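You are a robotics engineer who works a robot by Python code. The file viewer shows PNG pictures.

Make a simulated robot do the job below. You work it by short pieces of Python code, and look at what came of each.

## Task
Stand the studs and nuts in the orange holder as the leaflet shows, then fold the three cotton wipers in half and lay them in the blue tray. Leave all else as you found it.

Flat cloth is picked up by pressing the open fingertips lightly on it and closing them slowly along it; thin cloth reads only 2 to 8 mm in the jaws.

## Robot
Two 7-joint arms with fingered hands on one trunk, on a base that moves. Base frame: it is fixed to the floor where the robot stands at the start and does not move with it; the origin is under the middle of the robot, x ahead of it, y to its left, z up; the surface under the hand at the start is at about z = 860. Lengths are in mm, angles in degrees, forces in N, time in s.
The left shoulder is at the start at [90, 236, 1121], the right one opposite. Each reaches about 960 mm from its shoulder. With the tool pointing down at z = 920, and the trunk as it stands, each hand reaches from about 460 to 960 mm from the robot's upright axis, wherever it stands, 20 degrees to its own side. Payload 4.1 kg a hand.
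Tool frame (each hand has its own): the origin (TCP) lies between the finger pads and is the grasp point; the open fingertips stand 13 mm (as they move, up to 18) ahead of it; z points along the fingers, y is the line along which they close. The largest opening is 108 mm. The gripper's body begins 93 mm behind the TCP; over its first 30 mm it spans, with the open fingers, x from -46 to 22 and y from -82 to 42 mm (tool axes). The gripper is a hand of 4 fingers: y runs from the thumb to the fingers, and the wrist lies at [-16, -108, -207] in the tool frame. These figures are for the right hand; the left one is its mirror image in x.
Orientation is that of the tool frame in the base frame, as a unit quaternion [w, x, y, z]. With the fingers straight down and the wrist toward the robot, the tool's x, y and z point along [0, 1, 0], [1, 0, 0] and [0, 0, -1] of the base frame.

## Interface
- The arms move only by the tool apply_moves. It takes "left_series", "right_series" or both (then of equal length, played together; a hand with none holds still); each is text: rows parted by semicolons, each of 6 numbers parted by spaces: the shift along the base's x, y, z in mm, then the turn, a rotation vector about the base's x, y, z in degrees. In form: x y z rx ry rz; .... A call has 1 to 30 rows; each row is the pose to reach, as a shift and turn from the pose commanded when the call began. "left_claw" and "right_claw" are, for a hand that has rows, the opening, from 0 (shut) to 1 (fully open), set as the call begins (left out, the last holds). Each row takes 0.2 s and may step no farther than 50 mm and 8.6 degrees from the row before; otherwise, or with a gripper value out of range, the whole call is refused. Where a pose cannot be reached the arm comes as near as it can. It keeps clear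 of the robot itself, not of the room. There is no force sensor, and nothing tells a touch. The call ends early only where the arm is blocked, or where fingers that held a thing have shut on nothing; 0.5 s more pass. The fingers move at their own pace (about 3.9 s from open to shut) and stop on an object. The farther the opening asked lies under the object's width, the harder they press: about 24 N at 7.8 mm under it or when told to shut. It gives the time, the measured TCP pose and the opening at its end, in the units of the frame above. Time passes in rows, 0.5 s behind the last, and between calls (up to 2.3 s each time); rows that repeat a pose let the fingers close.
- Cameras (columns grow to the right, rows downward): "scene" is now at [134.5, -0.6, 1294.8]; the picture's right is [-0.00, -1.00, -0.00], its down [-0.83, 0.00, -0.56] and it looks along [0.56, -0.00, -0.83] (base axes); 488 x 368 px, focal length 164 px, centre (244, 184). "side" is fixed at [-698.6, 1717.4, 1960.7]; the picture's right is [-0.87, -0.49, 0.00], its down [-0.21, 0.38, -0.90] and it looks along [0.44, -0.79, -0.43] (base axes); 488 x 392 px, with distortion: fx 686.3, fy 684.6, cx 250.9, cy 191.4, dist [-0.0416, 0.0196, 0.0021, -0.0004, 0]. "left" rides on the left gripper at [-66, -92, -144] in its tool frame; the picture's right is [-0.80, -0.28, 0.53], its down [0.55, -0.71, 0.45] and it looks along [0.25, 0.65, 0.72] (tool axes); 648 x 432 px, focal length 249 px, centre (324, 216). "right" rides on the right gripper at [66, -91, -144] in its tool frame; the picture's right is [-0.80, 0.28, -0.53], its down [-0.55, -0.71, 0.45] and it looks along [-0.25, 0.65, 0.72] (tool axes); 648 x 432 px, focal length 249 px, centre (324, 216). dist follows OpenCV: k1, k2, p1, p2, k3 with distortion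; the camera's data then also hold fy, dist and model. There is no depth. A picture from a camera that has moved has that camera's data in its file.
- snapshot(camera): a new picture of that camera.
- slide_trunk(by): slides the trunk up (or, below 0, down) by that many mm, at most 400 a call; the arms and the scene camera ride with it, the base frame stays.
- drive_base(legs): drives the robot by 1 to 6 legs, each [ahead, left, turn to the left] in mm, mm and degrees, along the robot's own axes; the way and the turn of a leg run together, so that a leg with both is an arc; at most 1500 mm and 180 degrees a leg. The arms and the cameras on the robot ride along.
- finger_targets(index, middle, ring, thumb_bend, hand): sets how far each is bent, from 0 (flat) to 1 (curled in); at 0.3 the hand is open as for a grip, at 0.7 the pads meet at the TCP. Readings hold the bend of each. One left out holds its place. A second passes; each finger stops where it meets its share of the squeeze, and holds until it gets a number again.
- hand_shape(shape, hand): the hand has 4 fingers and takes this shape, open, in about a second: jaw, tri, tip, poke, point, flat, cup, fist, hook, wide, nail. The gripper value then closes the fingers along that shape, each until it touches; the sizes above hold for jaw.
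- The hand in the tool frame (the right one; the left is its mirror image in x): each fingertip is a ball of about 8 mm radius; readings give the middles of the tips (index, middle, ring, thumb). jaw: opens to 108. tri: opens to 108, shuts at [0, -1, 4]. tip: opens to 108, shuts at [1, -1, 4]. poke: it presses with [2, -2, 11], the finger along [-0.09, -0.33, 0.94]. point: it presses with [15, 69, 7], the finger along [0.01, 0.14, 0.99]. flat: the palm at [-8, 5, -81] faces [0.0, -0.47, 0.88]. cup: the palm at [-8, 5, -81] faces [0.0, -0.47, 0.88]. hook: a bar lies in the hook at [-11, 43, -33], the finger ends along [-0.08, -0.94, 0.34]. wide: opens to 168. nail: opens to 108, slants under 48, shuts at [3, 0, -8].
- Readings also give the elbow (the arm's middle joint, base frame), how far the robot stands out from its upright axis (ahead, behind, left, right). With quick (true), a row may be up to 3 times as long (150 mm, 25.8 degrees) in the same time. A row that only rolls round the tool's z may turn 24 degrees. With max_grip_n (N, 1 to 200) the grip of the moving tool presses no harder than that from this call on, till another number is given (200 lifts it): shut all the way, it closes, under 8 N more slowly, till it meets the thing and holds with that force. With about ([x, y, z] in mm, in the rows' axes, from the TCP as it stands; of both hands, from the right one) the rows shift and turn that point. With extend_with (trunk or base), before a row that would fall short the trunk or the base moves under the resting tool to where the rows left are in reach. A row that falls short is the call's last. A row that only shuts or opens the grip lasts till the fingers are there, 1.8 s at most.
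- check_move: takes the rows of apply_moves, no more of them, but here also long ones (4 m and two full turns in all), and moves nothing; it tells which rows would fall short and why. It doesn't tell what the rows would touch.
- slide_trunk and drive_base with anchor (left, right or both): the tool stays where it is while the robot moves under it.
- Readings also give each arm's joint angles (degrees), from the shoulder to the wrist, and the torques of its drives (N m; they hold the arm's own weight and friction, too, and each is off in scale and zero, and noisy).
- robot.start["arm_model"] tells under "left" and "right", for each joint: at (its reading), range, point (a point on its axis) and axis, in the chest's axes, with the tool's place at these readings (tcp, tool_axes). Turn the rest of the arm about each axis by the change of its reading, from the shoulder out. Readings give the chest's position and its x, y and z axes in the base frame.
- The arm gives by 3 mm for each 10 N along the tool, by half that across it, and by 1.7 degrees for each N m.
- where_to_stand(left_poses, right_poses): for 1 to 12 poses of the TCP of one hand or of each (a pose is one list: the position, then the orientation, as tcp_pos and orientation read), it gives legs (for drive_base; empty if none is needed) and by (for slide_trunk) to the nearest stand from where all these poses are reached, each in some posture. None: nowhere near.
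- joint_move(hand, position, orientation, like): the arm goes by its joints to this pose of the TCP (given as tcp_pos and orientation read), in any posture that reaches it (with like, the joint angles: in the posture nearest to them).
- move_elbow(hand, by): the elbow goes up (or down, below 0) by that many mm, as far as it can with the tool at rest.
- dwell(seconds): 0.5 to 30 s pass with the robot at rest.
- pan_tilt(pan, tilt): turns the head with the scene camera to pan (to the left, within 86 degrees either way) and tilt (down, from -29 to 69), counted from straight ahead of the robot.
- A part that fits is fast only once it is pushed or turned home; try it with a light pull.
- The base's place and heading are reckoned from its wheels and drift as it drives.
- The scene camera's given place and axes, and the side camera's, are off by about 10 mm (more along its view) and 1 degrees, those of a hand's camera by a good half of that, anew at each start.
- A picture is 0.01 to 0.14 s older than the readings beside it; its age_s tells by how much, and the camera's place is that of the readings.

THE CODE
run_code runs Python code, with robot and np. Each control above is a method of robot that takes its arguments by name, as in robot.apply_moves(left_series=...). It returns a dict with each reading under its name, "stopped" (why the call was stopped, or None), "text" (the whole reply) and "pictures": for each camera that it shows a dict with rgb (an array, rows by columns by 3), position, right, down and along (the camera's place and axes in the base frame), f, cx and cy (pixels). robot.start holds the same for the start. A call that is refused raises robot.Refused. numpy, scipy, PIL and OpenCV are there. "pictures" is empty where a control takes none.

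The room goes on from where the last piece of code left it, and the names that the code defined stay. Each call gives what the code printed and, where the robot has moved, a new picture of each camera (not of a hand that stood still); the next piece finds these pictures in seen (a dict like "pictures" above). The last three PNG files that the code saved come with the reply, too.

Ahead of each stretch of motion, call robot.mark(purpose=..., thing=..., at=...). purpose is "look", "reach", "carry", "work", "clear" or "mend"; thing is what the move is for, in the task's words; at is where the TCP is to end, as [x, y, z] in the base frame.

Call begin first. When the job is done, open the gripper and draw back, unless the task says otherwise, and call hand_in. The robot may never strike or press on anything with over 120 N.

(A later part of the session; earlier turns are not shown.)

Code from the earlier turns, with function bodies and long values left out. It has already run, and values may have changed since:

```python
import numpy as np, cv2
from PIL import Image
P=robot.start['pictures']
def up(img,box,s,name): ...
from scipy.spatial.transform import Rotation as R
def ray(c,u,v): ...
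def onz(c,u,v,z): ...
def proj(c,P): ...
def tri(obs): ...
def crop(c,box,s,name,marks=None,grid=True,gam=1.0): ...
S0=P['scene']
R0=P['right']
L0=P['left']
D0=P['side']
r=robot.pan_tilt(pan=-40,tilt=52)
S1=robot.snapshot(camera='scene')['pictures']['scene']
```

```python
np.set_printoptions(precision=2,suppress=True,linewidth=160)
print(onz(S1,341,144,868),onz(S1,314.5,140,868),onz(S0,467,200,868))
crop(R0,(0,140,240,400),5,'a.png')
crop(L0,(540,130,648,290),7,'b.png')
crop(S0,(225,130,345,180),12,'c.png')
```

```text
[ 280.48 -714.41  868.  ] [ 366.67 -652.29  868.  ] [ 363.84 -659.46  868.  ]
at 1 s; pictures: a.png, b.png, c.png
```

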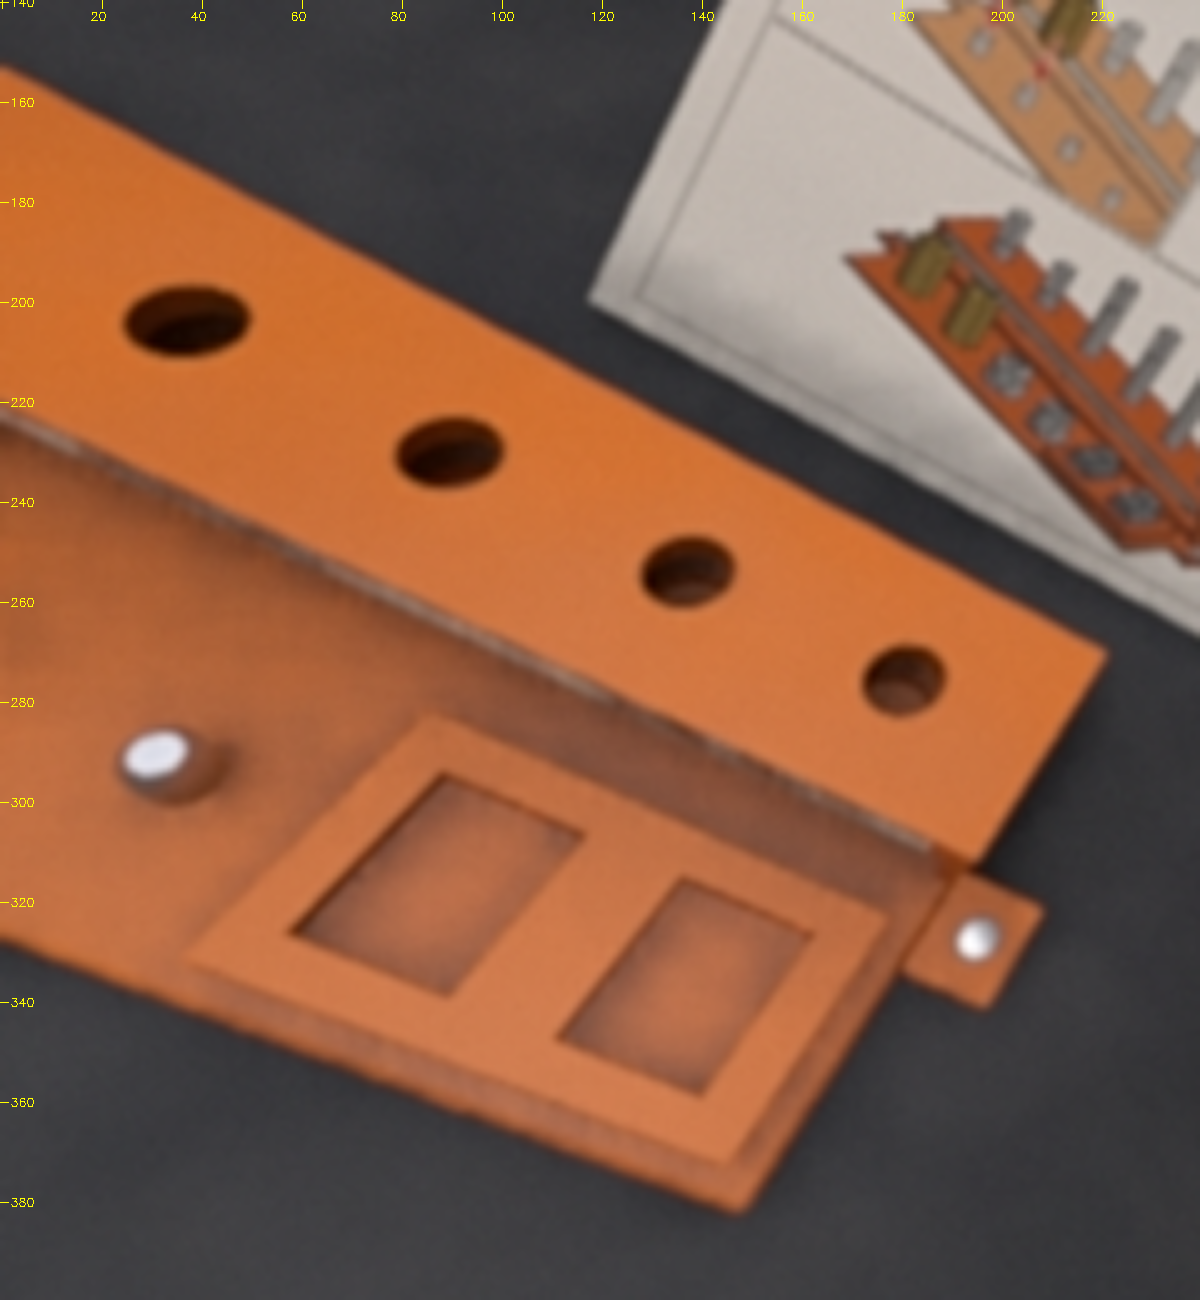

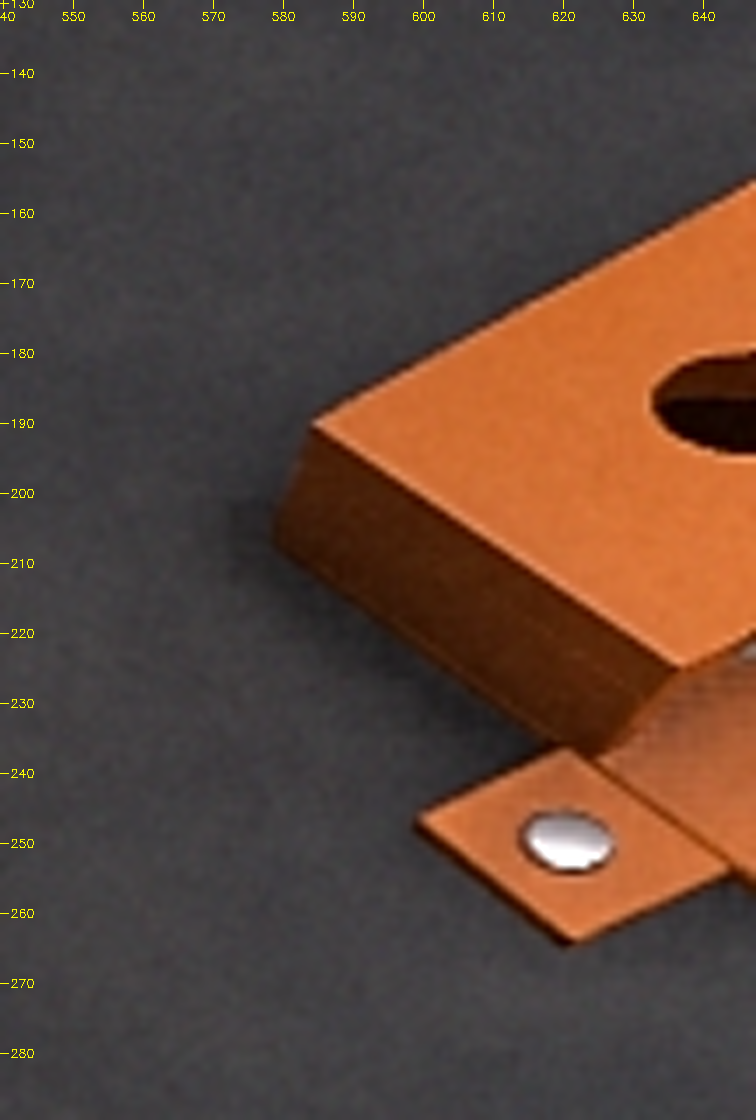

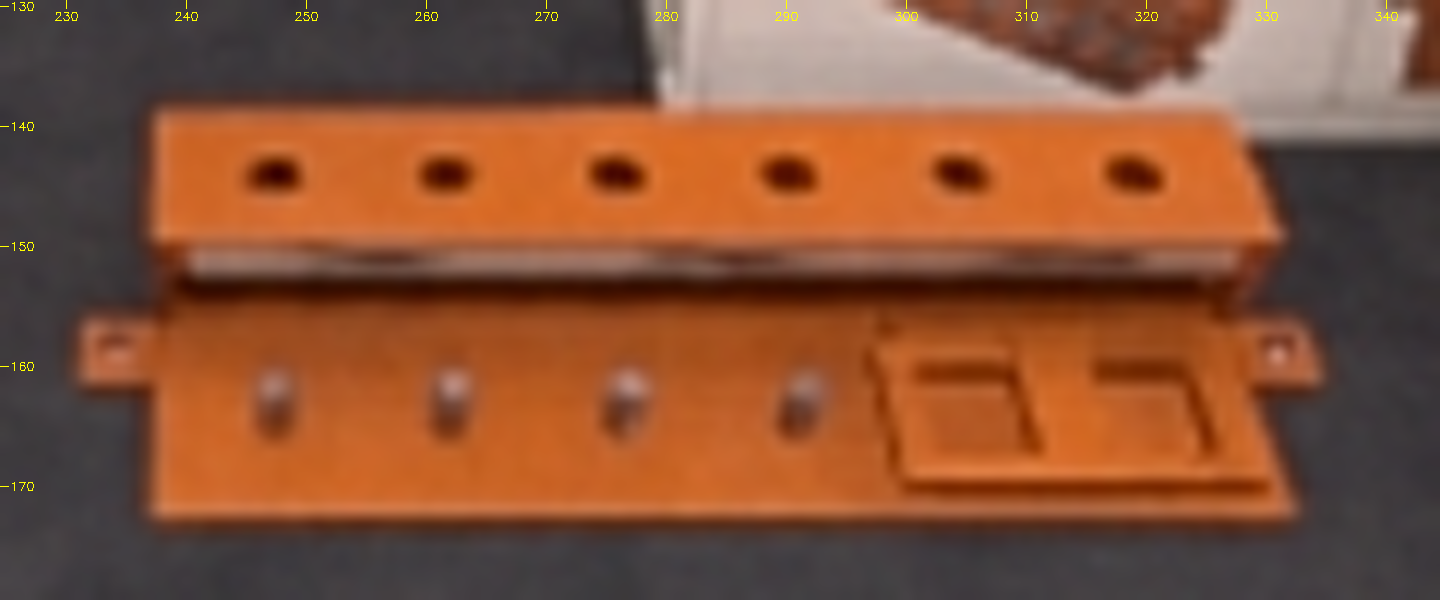

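```python
def darkc(c,u,v,r=14,thr=None):
    img=c['rgb'].astype(float);u=int(round(u));v=int(round(v))
    x0=max(u-r,0);y0=max(v-r,0)
    s=img[y0:v+r+1,x0:u+r+1,0]
    hi=np.percentile(s,85);lo=hi*0.55
    w=np.clip((hi*0.9-s)/(hi*0.9-lo),0,1)
    yy,xx=np.mgrid[:s.shape[0],:s.shape[1]]
    return (w*xx).sum()/w.sum()+x0,(w*yy).sum()/w.sum()+y0
hr=[darkc(R0,*p,r=15) for p in [(37,204),(90,230),(137,254),(180,275)]]
hs=[darkc(S0,*p,r=4) for p in [(247.3,144),(261.6,144),(276,144),(290,144),(304.5,144),(319,144)]]
print(np.array(hr),np.array(hs))
for i in range(4):
    print(tri([(R0,*hr[i]),(S0,*hs[i+2])]))
print('screw R',tri([(R0,194.7,327.5),(S0,331,158.7)]))
print('screw L',tri([(L0,620.7,249.7),(S0,234,158.7)]))
print('cornerL back',tri([(L0,584,190),(S0,237.3,138.5)]))
print('cornerL front',tri([(L0,636.5,225),(S0,237,149.7)]))
print('cornerR back',tri([(R0,221,270),(S0,327,138.5)]))
print('cornerR front',tri([(R0,195,312),(S0,331.5,149.7)]))
print('baseR front',tri([(R0,148,382),(S0,332.7,172.5)]))
print('peg4',tri([(R0,31,290.5),(S0,291.8,162)]))
print('brass1 top',tri([(R0,69,38),(L0,465,121),(S0,235,109.7)]))
# block
for n,a,b in [('nl',(52,249),(185.5,293.7)),('nr',(98.5,249.3),(207,275)),('fl',(89.5,188.3),(135.5,277)),('nrb',(109,252.5),(207.5,285))]:
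    print(n,tri([(S0,*a),(D0,*b)]))
for n,a,b in [('LongNL',(15,219.5),(180.3,249)),('MedNR',(64.5,226),(191.7,252.5)),('ShortML',(69.5,209.5),(165,267.5)),('LongMR',(62.5,194),(175,235.3)),('MedFL',(70,182.5),(148.5,254)),('ShortFR',(102,190),(160.3,253.3))]:
    print(n,tri([(S0,*a),(D0,*b)]))
for n,a in [('LongNL',(70,236.5)),('MedNR',(92,236.5)),('ShortML',(82.5,215.5)),('LongMR',(103,215.5)),('MedFL',(93.3,197.3)),('ShortFR',(112.3,197.3))]:
    print(n,onz(S0,*a,890))
```

```text
[[ 36.97 203.84]
 [ 89.41 230.14]
 [137.01 253.93]
 [180.27 275.57]] [[247.37 144.07]
 [261.66 144.04]
 [275.91 144.06]
 [290.25 144.06]
 [304.61 144.03]
 [319.01 144.1 ]]
(array([ 574.19, -106.84,  904.94]), [array([1.8, 9.5]), array([-1.7, -2.2])])
(array([ 574.9 , -156.4 ,  903.96]), [array([1.6, 9.3]), array([-1.9, -2.1])])
(array([ 575.92, -206.31,  902.59]), [array([1.7, 9. ]), array([-2.1, -2. ])])
(array([ 577.22, -256.82,  900.35]), [array([2. , 8.8]), array([-2.4, -1.9])])
screw R (array([ 543.14, -305.28,  860.38]), [array([2.4, 8.1]), array([-2.6, -1.5])])
screw L (array([545.87,  34.1 , 852.08]), [array([-0.5,  1.1]), array([ 0.3, -0.3])])
cornerL back (array([611.15,  22.18, 889.94]), [array([-0.4,  1.1]), array([ 0.3, -0.3])])
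cornerL front (array([554.13,  21.99, 889.  ]), [array([-0.6,  1.3]), array([ 0.3, -0.3])])
cornerR back (array([ 605.29, -292.34,  901.04]), [array([2. , 8.1]), array([-2.4, -1.8])])
cornerR front (array([ 551.33, -293.72,  896.88]), [array([2.5, 8.7]), array([-2.7, -1.6])])
baseR front (array([ 480.38, -293.33,  858.82]), [array([2.4, 8.8]), array([-2.7, -1.3])])
peg4 (array([ 510.54, -155.87,  881.7 ]), [array([ 1.9, 10. ]), array([-2.1, -1.9])])
brass1 top (array([782.81,  43.93, 910.16]), [array([5.8, 6.8]), array([4.2, 3. ]), array([-2., -3.])])
nl (array([222.75, 443.4 , 897.69]), [array([-0. , -0.2]), array([0.2, 0.1])])
nr (array([222.08, 335.61, 897.78]), [array([-0.1, -0.3]), array([0.3, 0.1])])
fl (array([390.88, 445.39, 897.91]), [array([-0.2, -0.7]), array([0.6, 0.5])])
nrb (array([221.99, 334.82, 863.45]), [array([-0.1, -0.3]), array([0.3, 0.1])])
LongNL (array([ 250.46,  415.43, 1014.61]), [array([-0.4, -1.6]), array([0.9, 0.7])])
MedNR (array([251.63, 361.58, 975.75]), [array([-0.2, -1.3]), array([0.8, 0.6])])
ShortML (array([305.68, 416.08, 939.22]), [array([-0.3, -1.2]), array([0.9, 0.7])])
LongMR (array([ 304.49,  362.39, 1015.27]), [array([-0.5, -1.9]), array([1.1, 1. ])])
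MedFL (array([359.99, 419.37, 970.17]), [array([-0.1, -0.3]), array([0.3, 0.2])])
ShortFR (array([359.74, 363.42, 941.24]), [array([-0.3, -1.4]), array([1. , 0.9])])
LongNL [253.18 426.57 890.  ]
MedNR [253.05 372.53 890.  ]
ShortML [308.24 426.17 890.  ]
LongMR [308.1  371.95 890.  ]
MedFL [363.27 425.86 890.  ]
ShortFR [363.13 372.03 890.  ]
at 1 s; pictures: none, as the robot has not moved
```

```python
R_DOWN=R.from_matrix(np.array([[0,1,0],[1,0,0],[0,0,-1]],float).T)
def ori(yaw,pitch=0,roll=0):
    # yaw about base z; pitch about tool x ; roll about tool y
    return R.from_euler('z',yaw,degrees=True)*R_DOWN*R.from_euler('x',pitch,degrees=True)*R.from_euler('y',roll,degrees=True)
def q(Rr):
    x,y,z,w=Rr.as_quat();return [float(w),float(x),float(y),float(z)]
def fromq(a): return R.from_quat([a[1],a[2],a[3],a[0]])
def pose(p,Rr): return [float(v) for v in p]+q(Rr)
AM=robot.start['arm_model']
def fk(hand,j,allp=False):
    m=AM[hand];Rr=np.eye(3);t=np.zeros(3);pts=[]
    for i in range(7):
        a=np.array(m['axis'][i]);p=np.array(m['point'][i])
        pts.append(Rr@p+t)
        Ri=R.from_rotvec(a/np.linalg.norm(a)*np.radians(j[i]-m['at'][i])).as_matrix()
        t=t+Rr@(p-Ri@p);Rr=Rr@Ri
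    tcp=Rr@np.array(m['tcp'])+t;ax=Rr@np.array(m['tool_axes']).T
    return (tcp,ax,np.array(pts)) if allp else (tcp,ax)
from scipy.optimize import least_squares
def ik(hand,p,Rr,chest,j0=None,hd=0,w=0.02):
    m=AM[hand];rg=np.array(m['range']);j0=np.array(m['at'] if j0 is None else j0,float)
    H=R.from_euler('z',-hd,degrees=True)
    pl=H.apply(np.array(p,float)-np.array(chest));Rl=(H*Rr).as_matrix()
    def f(j):
        t,a=fk(hand,j)
        return np.r_[t-pl,R.from_matrix(a@Rl.T).as_rotvec()*300,(j-j0)*w]
    s=least_squares(f,np.clip(j0,rg[:,0]+4,rg[:,1]-4),bounds=(rg[:,0]+3,rg[:,1]-3))
    return s.x,np.linalg.norm(s.fun[:6]),fk(hand,s.x,True)[2][3]+np.array(chest)
tests=[('SFR',(361,365,930),0),('SFR',(361,365,930),30),('SML',(306,420,930),40),('MFL',(361,420,962),20),('MNR',(252,365,962),0),('MNR',(252,365,962),-45),('LNL',(252,420,1050),-30),('LMR',(306,365,1050),-30),('h1',(578,-8,930),0),('h6',(578,-258,1040),-30),('h6',(578,-258,1000),-45),('b1',(778,42,895),-15),('p1',(510,-8,895),-15)]
for ch in [(4,0,1109),(-100,0,1109),(-150,0,1109),(-100,-100,1109),(-100,0,1250)]:
    print(ch)
    for n,p,y in tests:
        j,e,el=ik('left',p,ori(y),ch)
        print('  ',n,y,j.round(0),round(e,1),el.round(0))
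print(robot.where_to_stand(left_poses=[pose(p,ori(y)) for n,p,y in tests[1:]])['text'])
```

```text
(4, 0, 1109)
   SFR 0 [  2. 144. -46. 141. -44.  -9. 169.] 27.5 [  86.  483. 1406.]
   SFR 30 [  13.   68.    4.  141.   64. -112.   74.] 125.3 [158. 592. 983.]
   SML 40 [  4. 144. -65. 141. -24. -16. 169.] 95.7 [  69.  488. 1403.]
   MFL 20 [ 10. 144. -59. 141. -22. -12. 156.] 53.0 [  53.  486. 1403.]
   MNR 0 [-63.  78.  76. 141. 107. -68.  23.] 146.6 [ -89.  593. 1147.]
   MNR -45 [-63.  77.  74. 141. 127. -66. -24.] 76.9 [ -95.  591. 1142.]
   LNL -30 [-63.  72.  95. 141. 127. -76.  -4.] 38.4 [-124.  578. 1136.]
   LMR -30 [-63.  87.  92. 141. 121. -69.   7.] 52.6 [ -43.  603. 1185.]
   h1 0 [  68.   30.  -61.  123.   42. -108.   90.] 0.0 [ 449.  330. 1022.]
   h6 -30 [ 92.   7. -59.  90.  55. -89.  66.] 0.0 [ 462.  132. 1133.]
   h6 -45 [ 86.   8. -59.  91.  55. -81.  51.] 0.0 [ 466.  152. 1097.]
   b1 -15 [ 69.  31. -57.  85.  46. -74.  49.] 0.0 [ 450.  331. 1030.]
   p1 -15 [  61.   32.  -63.  135.   37. -104.   83.] 0.0 [427. 355. 983.]
(-100, 0, 1109)
   SFR 0 [  17.   48.    8.  141.   52. -112.   38.] 31.7 [ 99. 518. 878.]
   SFR 30 [  24.   65.  -14.  141.   48. -112.   80.] 45.1 [109. 573. 977.]
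   SML 40 [  10.   70.    1.  141.   53. -112.   81.] 66.7 [ 41. 596. 987.]
   MFL 20 [-63. 109.  55. 141.  57. -63.  86.] 5.2 [ -12.  601. 1235.]
   MNR 0 [  5. 144. -30. 141. 161.  -3. -22.] 93.7 [ -26.  477. 1411.]
   MNR -45 [-63.  94.  68. 141. 112. -51. -10.] 27.6 [-103.  610. 1196.]
   LNL -30 [-59.  86.  82. 141. 110. -65.   7.] 1.2 [-144.  606. 1170.]
   LMR -30 [-54.  98.  74. 141. 103. -59.  20.] 1.1 [ -70.  610. 1208.]
   h1 0 [ 71.  29. -60. 103.  42. -95.  78.] 0.0 [ 353.  314. 1039.]
   h6 -30 [ 95.   3. -59.  66.  57. -78.  50.] 0.0 [ 350.  106. 1147.]
   h6 -45 [ 90.   4. -57.  67.  60. -72.  34.] 0.0 [ 355.  121. 1116.]
   b1 -15 [ 80.  18. -60.  46.  57. -60.  30.] 0.0 [ 368.  230. 1074.]
   p1 -15 [ 64.  32. -60. 117.  39. -92.  71.] 0.0 [331. 352. 999.]
(-150, 0, 1109)
   SFR 0 [ 18.  77. -12. 140.  55. -82.  57.] 0.0 [  13.  605. 1036.]
   SFR 30 [  28.   64.  -19.  141.   43. -112.   82.] 3.3 [ 77. 566. 979.]
   SML 40 [  16.   69.   -7.  141.   47. -112.   85.] 29.0 [ 18. 591. 989.]
   MFL 20 [ 18.  78.  -7. 138.  55. -94.  70.] 0.0 [  12.  607. 1044.]
   MNR 0 [  1. 144. -39. 141. -18.  -8. 147.] 22.9 [ -65.  481. 1408.]
   MNR -45 [ 10. 134. -20. 141. 139. -19. -30.] 0.1 [ -81.  523. 1369.]
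   LNL -30 [  16.   62.   40.  139.   98. -112.   18.] 0.0 [ 15. 582. 963.]
   LMR -30 [  25.   64.   22.  138.   91. -106.   25.] 0.0 [ 61. 576. 988.]
   h1 0 [ 74.  27. -60.  92.  42. -89.  72.] 0.0 [ 308.  297. 1049.]
   h6 -30 [ 99.  -1. -59.  47.  62. -71.  39.] 0.0 [ 284.   70. 1162.]
   h6 -45 [ 95.  -1. -56.  48.  65. -66.  21.] 0.0 [ 291.   82. 1135.]
   b1 -15 [ 90.  10. -85.  21.  90. -46.  18.] 22.4 [ 314.  158. 1113.]
   p1 -15 [ 66.  31. -59. 107.  41. -87.  66.] 0.0 [ 287.  341. 1008.]
(-100, -100, 1109)
   SFR 0 [ 45. 119. -68. 139.  55. -34.  63.] 0.0 [ -45.  489. 1269.]
   SFR 30 [ -6. 127. -20. 141.  45. -46. 109.] 0.2 [   5.  455. 1325.]
   SML 40 [ -3. 143. -43. 141.  26. -30. 134.] 0.1 [  -1.  387. 1401.]
   MFL 20 [   3.   61.   23.  134.   53. -104.   44.] 0.0 [ 13. 481. 940.]
   MNR 0 [-63.  84.  64. 141.  81. -58.  34.] 37.0 [-160.  503. 1161.]
   MNR -45 [  -1.   52.   50.  137.  102. -112.   -9.] 0.0 [-20. 457. 894.]
   LNL -30 [  -1.   65.   57.  129.  103. -112.    2.] 0.0 [-20. 497. 968.]
   LMR -30 [  12.   63.   43.  132.   97. -112.   10.] 0.0 [ 47. 487. 965.]
   h1 0 [ 65.  40. -55. 111.  43. -93.  72.] 0.0 [ 322.  297. 1029.]
   h6 -30 [ 87.  17. -56.  85.  57. -84.  51.] 0.0 [ 371.  106. 1123.]
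   h6 -45 [ 83.  17. -55.  85.  60. -76.  35.] 0.0 [ 370.  120. 1092.]
   b1 -15 [ 75.  29. -55.  54.  58. -61.  25.] 0.0 [ 359.  207. 1063.]
   p1 -15 [ 56.  45. -53. 124.  42. -89.  64.] 0.0 [288. 336. 994.]
(-100, 0, 1250)
   SFR 0 [ -1.  70. -22. 141.  29. -70.  59.] 0.0 [ -10.  596. 1110.]
   SFR 30 [   5.   52.  -23.  141.   15. -103.   74.] 0.0 [  23.  531. 1007.]
   SML 40 [   0.   12.    7.  141.   -9. -112.   30.] 0.1 [  1. 325. 877.]
   MFL 20 [ -3.  69. -12. 141.  30. -84.  70.] 0.0 [ -18.  595. 1105.]
   MNR 0 [-44. 144. -22. 141. -39. -39. 163.] 9.9 [ 123.  496. 1482.]
   MNR -45 [  3. 117. -54. 141.   8.  -3.  61.] 0.0 [ -17.  593. 1401.]
   LNL -30 [  7. 139. -35. 141. 161.  -7. -53.] 8.2 [ -30.  504. 1529.]
   LMR -30 [ -1. 130. -38. 141.  11.  -3.  87.] 0.0 [  -9.  547. 1479.]
   h1 0 [ 60.  25. -67.  97.  28. -85.  79.] 0.0 [ 323.  313. 1095.]
   h6 -30 [ 83.   1. -66.  67.  47. -71.  54.] 0.0 [ 347.  116. 1200.]
   h6 -45 [ 79.   1. -65.  66.  52. -62.  35.] 0.0 [ 344.  126. 1174.]
   b1 -15 [ 75.   9. -70.  28.  64. -43.  25.] 0.2 [ 352.  179. 1162.]
   p1 -15 [ 51.  29. -68. 108.  24. -81.  69.] 0.0 [ 289.  351. 1056.]
legs: [[0.0, -75.0, 0.0]]
by: 0.0
at 1 s; pictures: scene, side
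```

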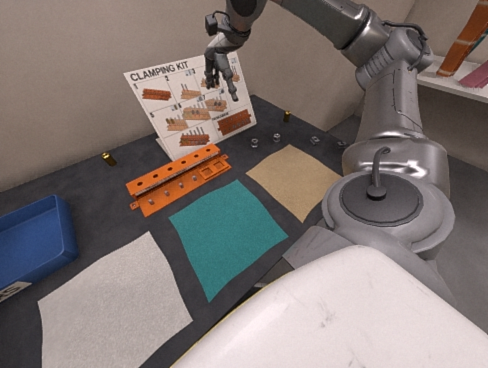

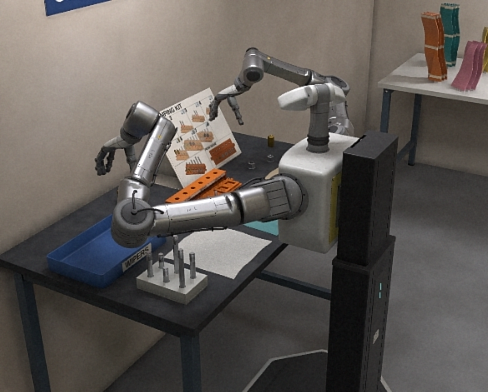

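```python
import time
def fkfast(hand):
    m=AM[hand];A=np.array(m['axis']);A/=np.linalg.norm(A,axis=1)[:,None];Pp=np.array(m['point']);at=np.array(m['at'])
    Ks=[np.array([[0,-a[2],a[1]],[a[2],0,-a[0]],[-a[1],a[0],0]]) for a in A];K2=[k@k for k in Ks]
    tcp=np.array(m['tcp']);TA=R.from_matrix(np.array(m['tool_axes']).T).as_matrix()
    def f(j):
        Rr=np.eye(3);t=np.zeros(3);pts=np.zeros((7,3));ax=np.zeros((7,3))
        for i in range(7):
            pts[i]=Rr@Pp[i]+t;ax[i]=Rr@A[i];th=np.radians(j[i]-at[i])
            Ri=np.eye(3)+np.sin(th)*Ks[i]+(1-np.cos(th))*K2[i]
            t=t+Rr@(Pp[i]-Ri@Pp[i]);Rr=Rr@Ri
        return Rr@tcp+t,Rr@TA,pts,ax
    return f
FK={h:fkfast(h) for h in ('left','right')}
def ik2(hand,p,Rr,chest,hd=0,j0=None,it=60,elz=None):
    m=AM[hand];rg=np.array(m['range']);j=np.array(m['at'] if j0 is None else j0,float)
    H=R.from_euler('z',-hd,degrees=True);pl=H.apply(np.array(p,float)-np.array(chest));Rl=(H*Rr).as_matrix()
    for k in range(it):
        t,a,pts,ax=FK[hand](j)
        E=Rl@a.T;e=np.r_[pl-t,150*np.array([E[2,1]-E[1,2],E[0,2]-E[2,0],E[1,0]-E[0,1]])]
        J=np.vstack([np.cross(ax,t-pts).T,300*ax.T])
        Ji=J.T@np.linalg.inv(J@J.T+25*np.eye(6))
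        g=np.exp(-(j-rg[:,0])/12)-np.exp(-(rg[:,1]-j)/12)
        dj=np.degrees(Ji@e)+(np.eye(7)-Ji@J)@g*(15 if k<it-6 else 0)
        dj*=min(1,12/np.abs(dj).max())
        j=np.clip(j+dj,rg[:,0],rg[:,1])
    return j,np.linalg.norm(e),min((j-rg[:,0]).min(),(rg[:,1]-j).min()),R.from_euler('z',hd,degrees=True).apply(pts[3])+np.array(chest)
tests=[('SFR',(361,365,930),20),('SML',(306,420,930),40),('SMLu',(306,420,1080),30),('MFL',(361,420,962),20),('MNR',(252,365,962),-45),('LNL',(252,420,1000),-15),('LNLu',(252,420,1080),-15),('LMR',(306,365,1050),-15),('h1',(578,-8,930),0),('h6',(578,-258,1060),-30),('b1',(778,42,895),0)]
t0=time.time()
for x in (-120,-170,-220):
  for y in (-60,-130,-200):
    for z in (1109,1200):
        o=[ik2('left',p,ori(yw),(x,y,z),it=40) for n,p,yw in tests]
        print((x,y,z),[int(a[2]) if a[1]<2 else -int(a[1]) for a in o],int(min(a[3][2] for a in o)))
print(time.time()-t0)
```

```text
(-120, -60, 1109) [1, -6, 5, 8, 5, 3, 9, 5, 31, 37, 39] 1044
(-120, -60, 1200) [4, 1, 0, 9, 4, 1, 3, 1, 33, 36, 29] 1091
(-120, -130, 1109) [9, 7, 13, 16, 15, 14, 19, 14, 32, 38, 44] 1034
(-120, -130, 1200) [12, 10, 8, 17, 14, 12, 13, 10, 35, 41, 37] 1076
(-120, -200, 1109) [18, 16, 23, 26, 27, 26, 25, 25, 33, 37, 45] 1038
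(-120, -200, 1200) [20, 19, 18, 26, 26, 24, 26, 21, 36, 40, 38] 1079
(-170, -60, 1109) [8, 4, 9, 14, 11, 9, 14, 11, 33, 32, -45] 1066
(-170, -60, 1200) [12, 7, 7, 15, 10, 7, 8, 8, 37, 31, -64] 1107
(-170, -130, 1109) [16, 13, 19, 23, 21, 19, 24, 20, 34, 41, -35] 1053
(-170, -130, 1200) [18, 15, 15, 23, 20, 17, 19, 16, 39, 41, -54] 1098
(-170, -200, 1109) [24, 22, 29, 32, 33, 31, 28, 30, 36, 39, -34] 1056
(-170, -200, 1200) [26, 25, 24, 33, 32, 29, 31, 27, 41, 43, -52] 1092
(-220, -60, 1109) [17, 11, 16, 22, 17, 15, 20, 18, 37, -8, -96] 1080
(-220, -60, 1200) [20, 15, 12, 23, 17, 14, 15, 14, 42, 21, -116] 1111
(-220, -130, 1109) [23, 19, 24, 30, 27, 25, 30, 27, 38, 35, -89] 1071
(-220, -130, 1200) [26, 22, 21, 31, 27, 23, 25, 23, 43, 35, -109] 1103
(-220, -200, 1109) [31, 28, 35, 39, 38, 37, 32, 37, 39, 42, -88] 1063
(-220, -200, 1200) [34, 31, 31, 40, 38, 35, 36, 33, 45, 44, -108] 1098
1.2273480892181396
at 1 s; pictures: none, as the robot has not moved
```

```python
for n,p,yw in [('b2',(553,-700,895),-20),('f1',(515,-454,875),0),('f2',(480,-554,875),0),('t1',(365,-655,875),-30),('t1',(365,-655,875),20),('t2',(280,-714,875),-45),('t2',(280,-714,875),0),('t2',(280,-714,875),45),('p2',(510,-58,895),20),('p6',(510,-258,875),0),('p6',(510,-258,875),90)]:
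    j,e,mg,el=ik2('right',p,ori(yw),(-120,-200,1109));print(n,yw,j.round(0),round(e,1),round(mg),el.round(0))
robot.mark(purpose='reach',thing='studs',at=[456,78,1110])
r=robot.drive_base(legs=[[-120,-200,0]])
r=robot.pan_tilt(pan=28,tilt=45)
print(r['text'])
last=r
def snap(c): return robot.snapshot(camera=c)['pictures'][c]
S2=snap('scene');L2=snap('left');R2=snap('right');D2=snap('side')
crop(S2,(0,0,488,368),3,'a.png')
```

```text
b2 -20 [  56.   81.  -53.   82. -111.   59. -140.] 0.0 32 [ 131. -782. 1130.]
f1 0 [  64.   69.  -59.  104. -121.   67. -126.] 0.0 40 [ 206. -734. 1112.]
f2 0 [  53.   82.  -52.  106. -114.   58. -136.] 0.0 36 [ 122. -786. 1124.]
t1 -30 [  35.  100.  -41.  122. -121.   65. -103.] 0.0 22 [  15. -811. 1186.]
t1 20 [  -7.   86.    4.  107.  -90.   52. -172.] 79.2 0 [ -42. -822. 1086.]
t2 -45 [  28.  117.  -47.  129. -121.   58.  -86.] 0.0 15 [ -45. -789. 1269.]
t2 0 [  62.  123.  -93.  119.  -87.   20. -169.] 0.0 3 [-100. -786. 1264.]
t2 45 [ 110.  117. -146.   98.  -33.   42. -172.] 301.9 0 [ -70. -806. 1212.]
p2 20 [  91.   23.  -75.   80. -119.   68. -118.] 0.0 45 [ 351. -434. 1146.]
p6 0 [  84.   45.  -76.  100. -124.   75. -102.] 0.0 40 [ 318. -590. 1145.]
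p6 90 [  61.   34.  -40.   68.  -89.   81. -172.] 268.7 0 [ 302. -570.  995.]
t: 5.1
left_tcp_pos: [458.6, 82.3, 1109.6]
left_orientation: [0.0, 0.708, 0.707, 0.0]
left_grip_width: 107.7
left_shape: jaw
left_bend: [0.3, 0.3, 0.3, 0.3]
left_fingertips: [[-9.6, 61.1, 3.9], [9.8, 61.2, 4.3], [27.7, 61.1, 0.9], [7.0, -60.8, 2.7]]
left_joint angles: [64.4, 71.1, -27.4, 129.1, 74.7, -101.2, 64.1]
left_joint torques: [25.33, 8.2, 5.13, -0.32, -1.78, 0.38, -0.01]
left_elbow: [198.0, 349.9, 1136.0]
right_tcp_pos: [465.2, -534.1, 1086.8]
right_orientation: [-0.001, 0.708, 0.707, 0.001]
right_grip_width: 107.9
right_shape: jaw
right_bend: [0.3, 0.3, 0.3, 0.3]
right_fingertips: [[8.7, 60.9, 4.2], [-10.8, 61.8, 4.1], [-27.1, 62.4, 0.8], [-6.8, -61.5, 1.8]]
right_joint angles: [66.6, 84.2, -36.0, 104.6, -98.7, 83.6, -143.1]
right_joint torques: [15.78, 9.17, 8.92, -1.15, 0.45, -0.76, 0.11]
right_elbow: [135.0, -774.0, 1183.0]
trunk travel left (down, up): [-616.0, 324.0]
robot x, y, heading: [-117.4, -197.5, -0.1]
stands out: [660.0, 290.0, 620.0, 650.0]
chest position: [-113.9, -196.2, 1108.8]
chest axes: [[1.0, -0.0003, -0.0036], [0.0003, 1.0, 0.0003], [0.0036, -0.0003, 1.0]]
head pan, tilt: [27.9, 45.0]
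at 5 s; pictures: scene, right, left, side, a.png
```

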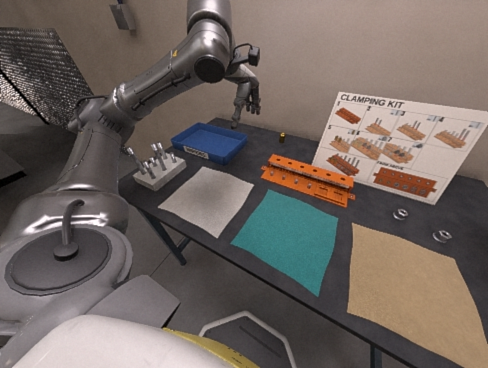

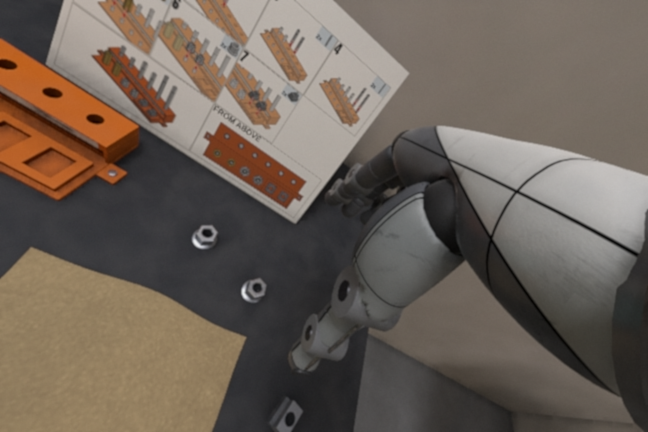

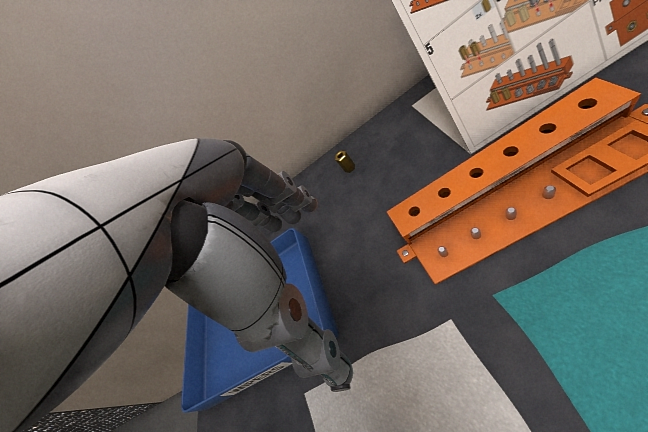

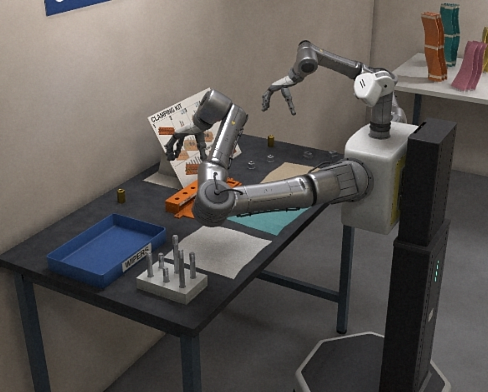

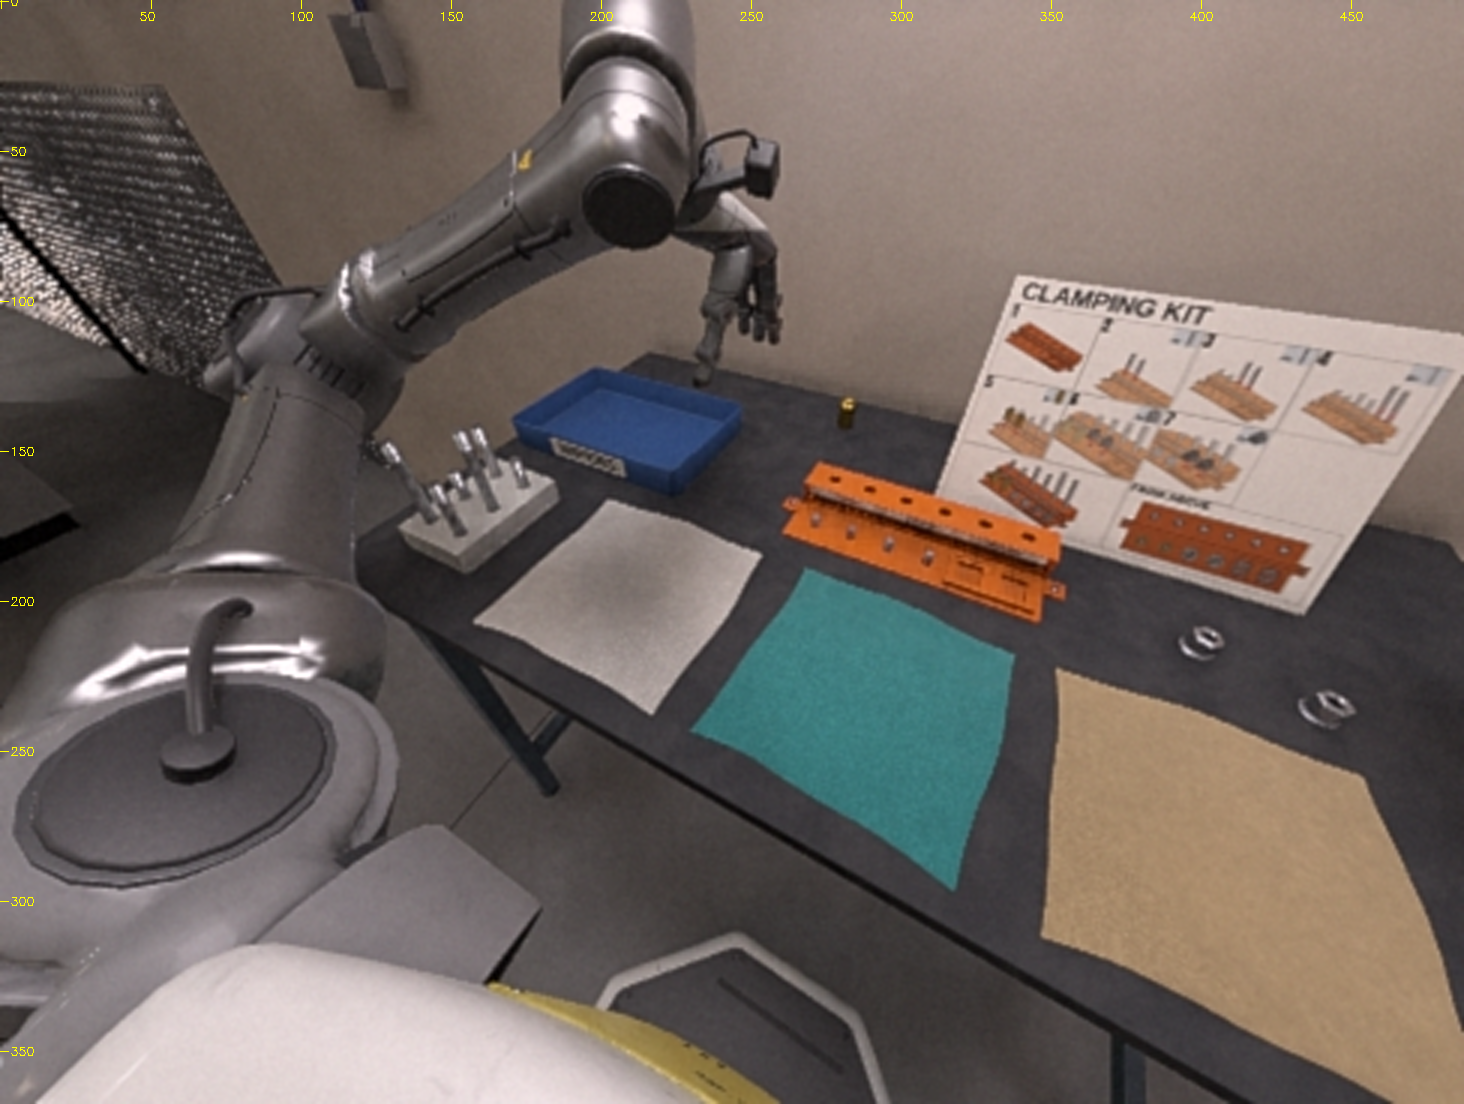

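```python
crop(L2,(380,60,648,300),5,'a.png')
crop(R2,(0,20,330,350),4,'b.png')
crop(S2,(250,140,370,215),11,'c.png')
```

```text
at 5 s; pictures: a.png, b.png, c.png
```

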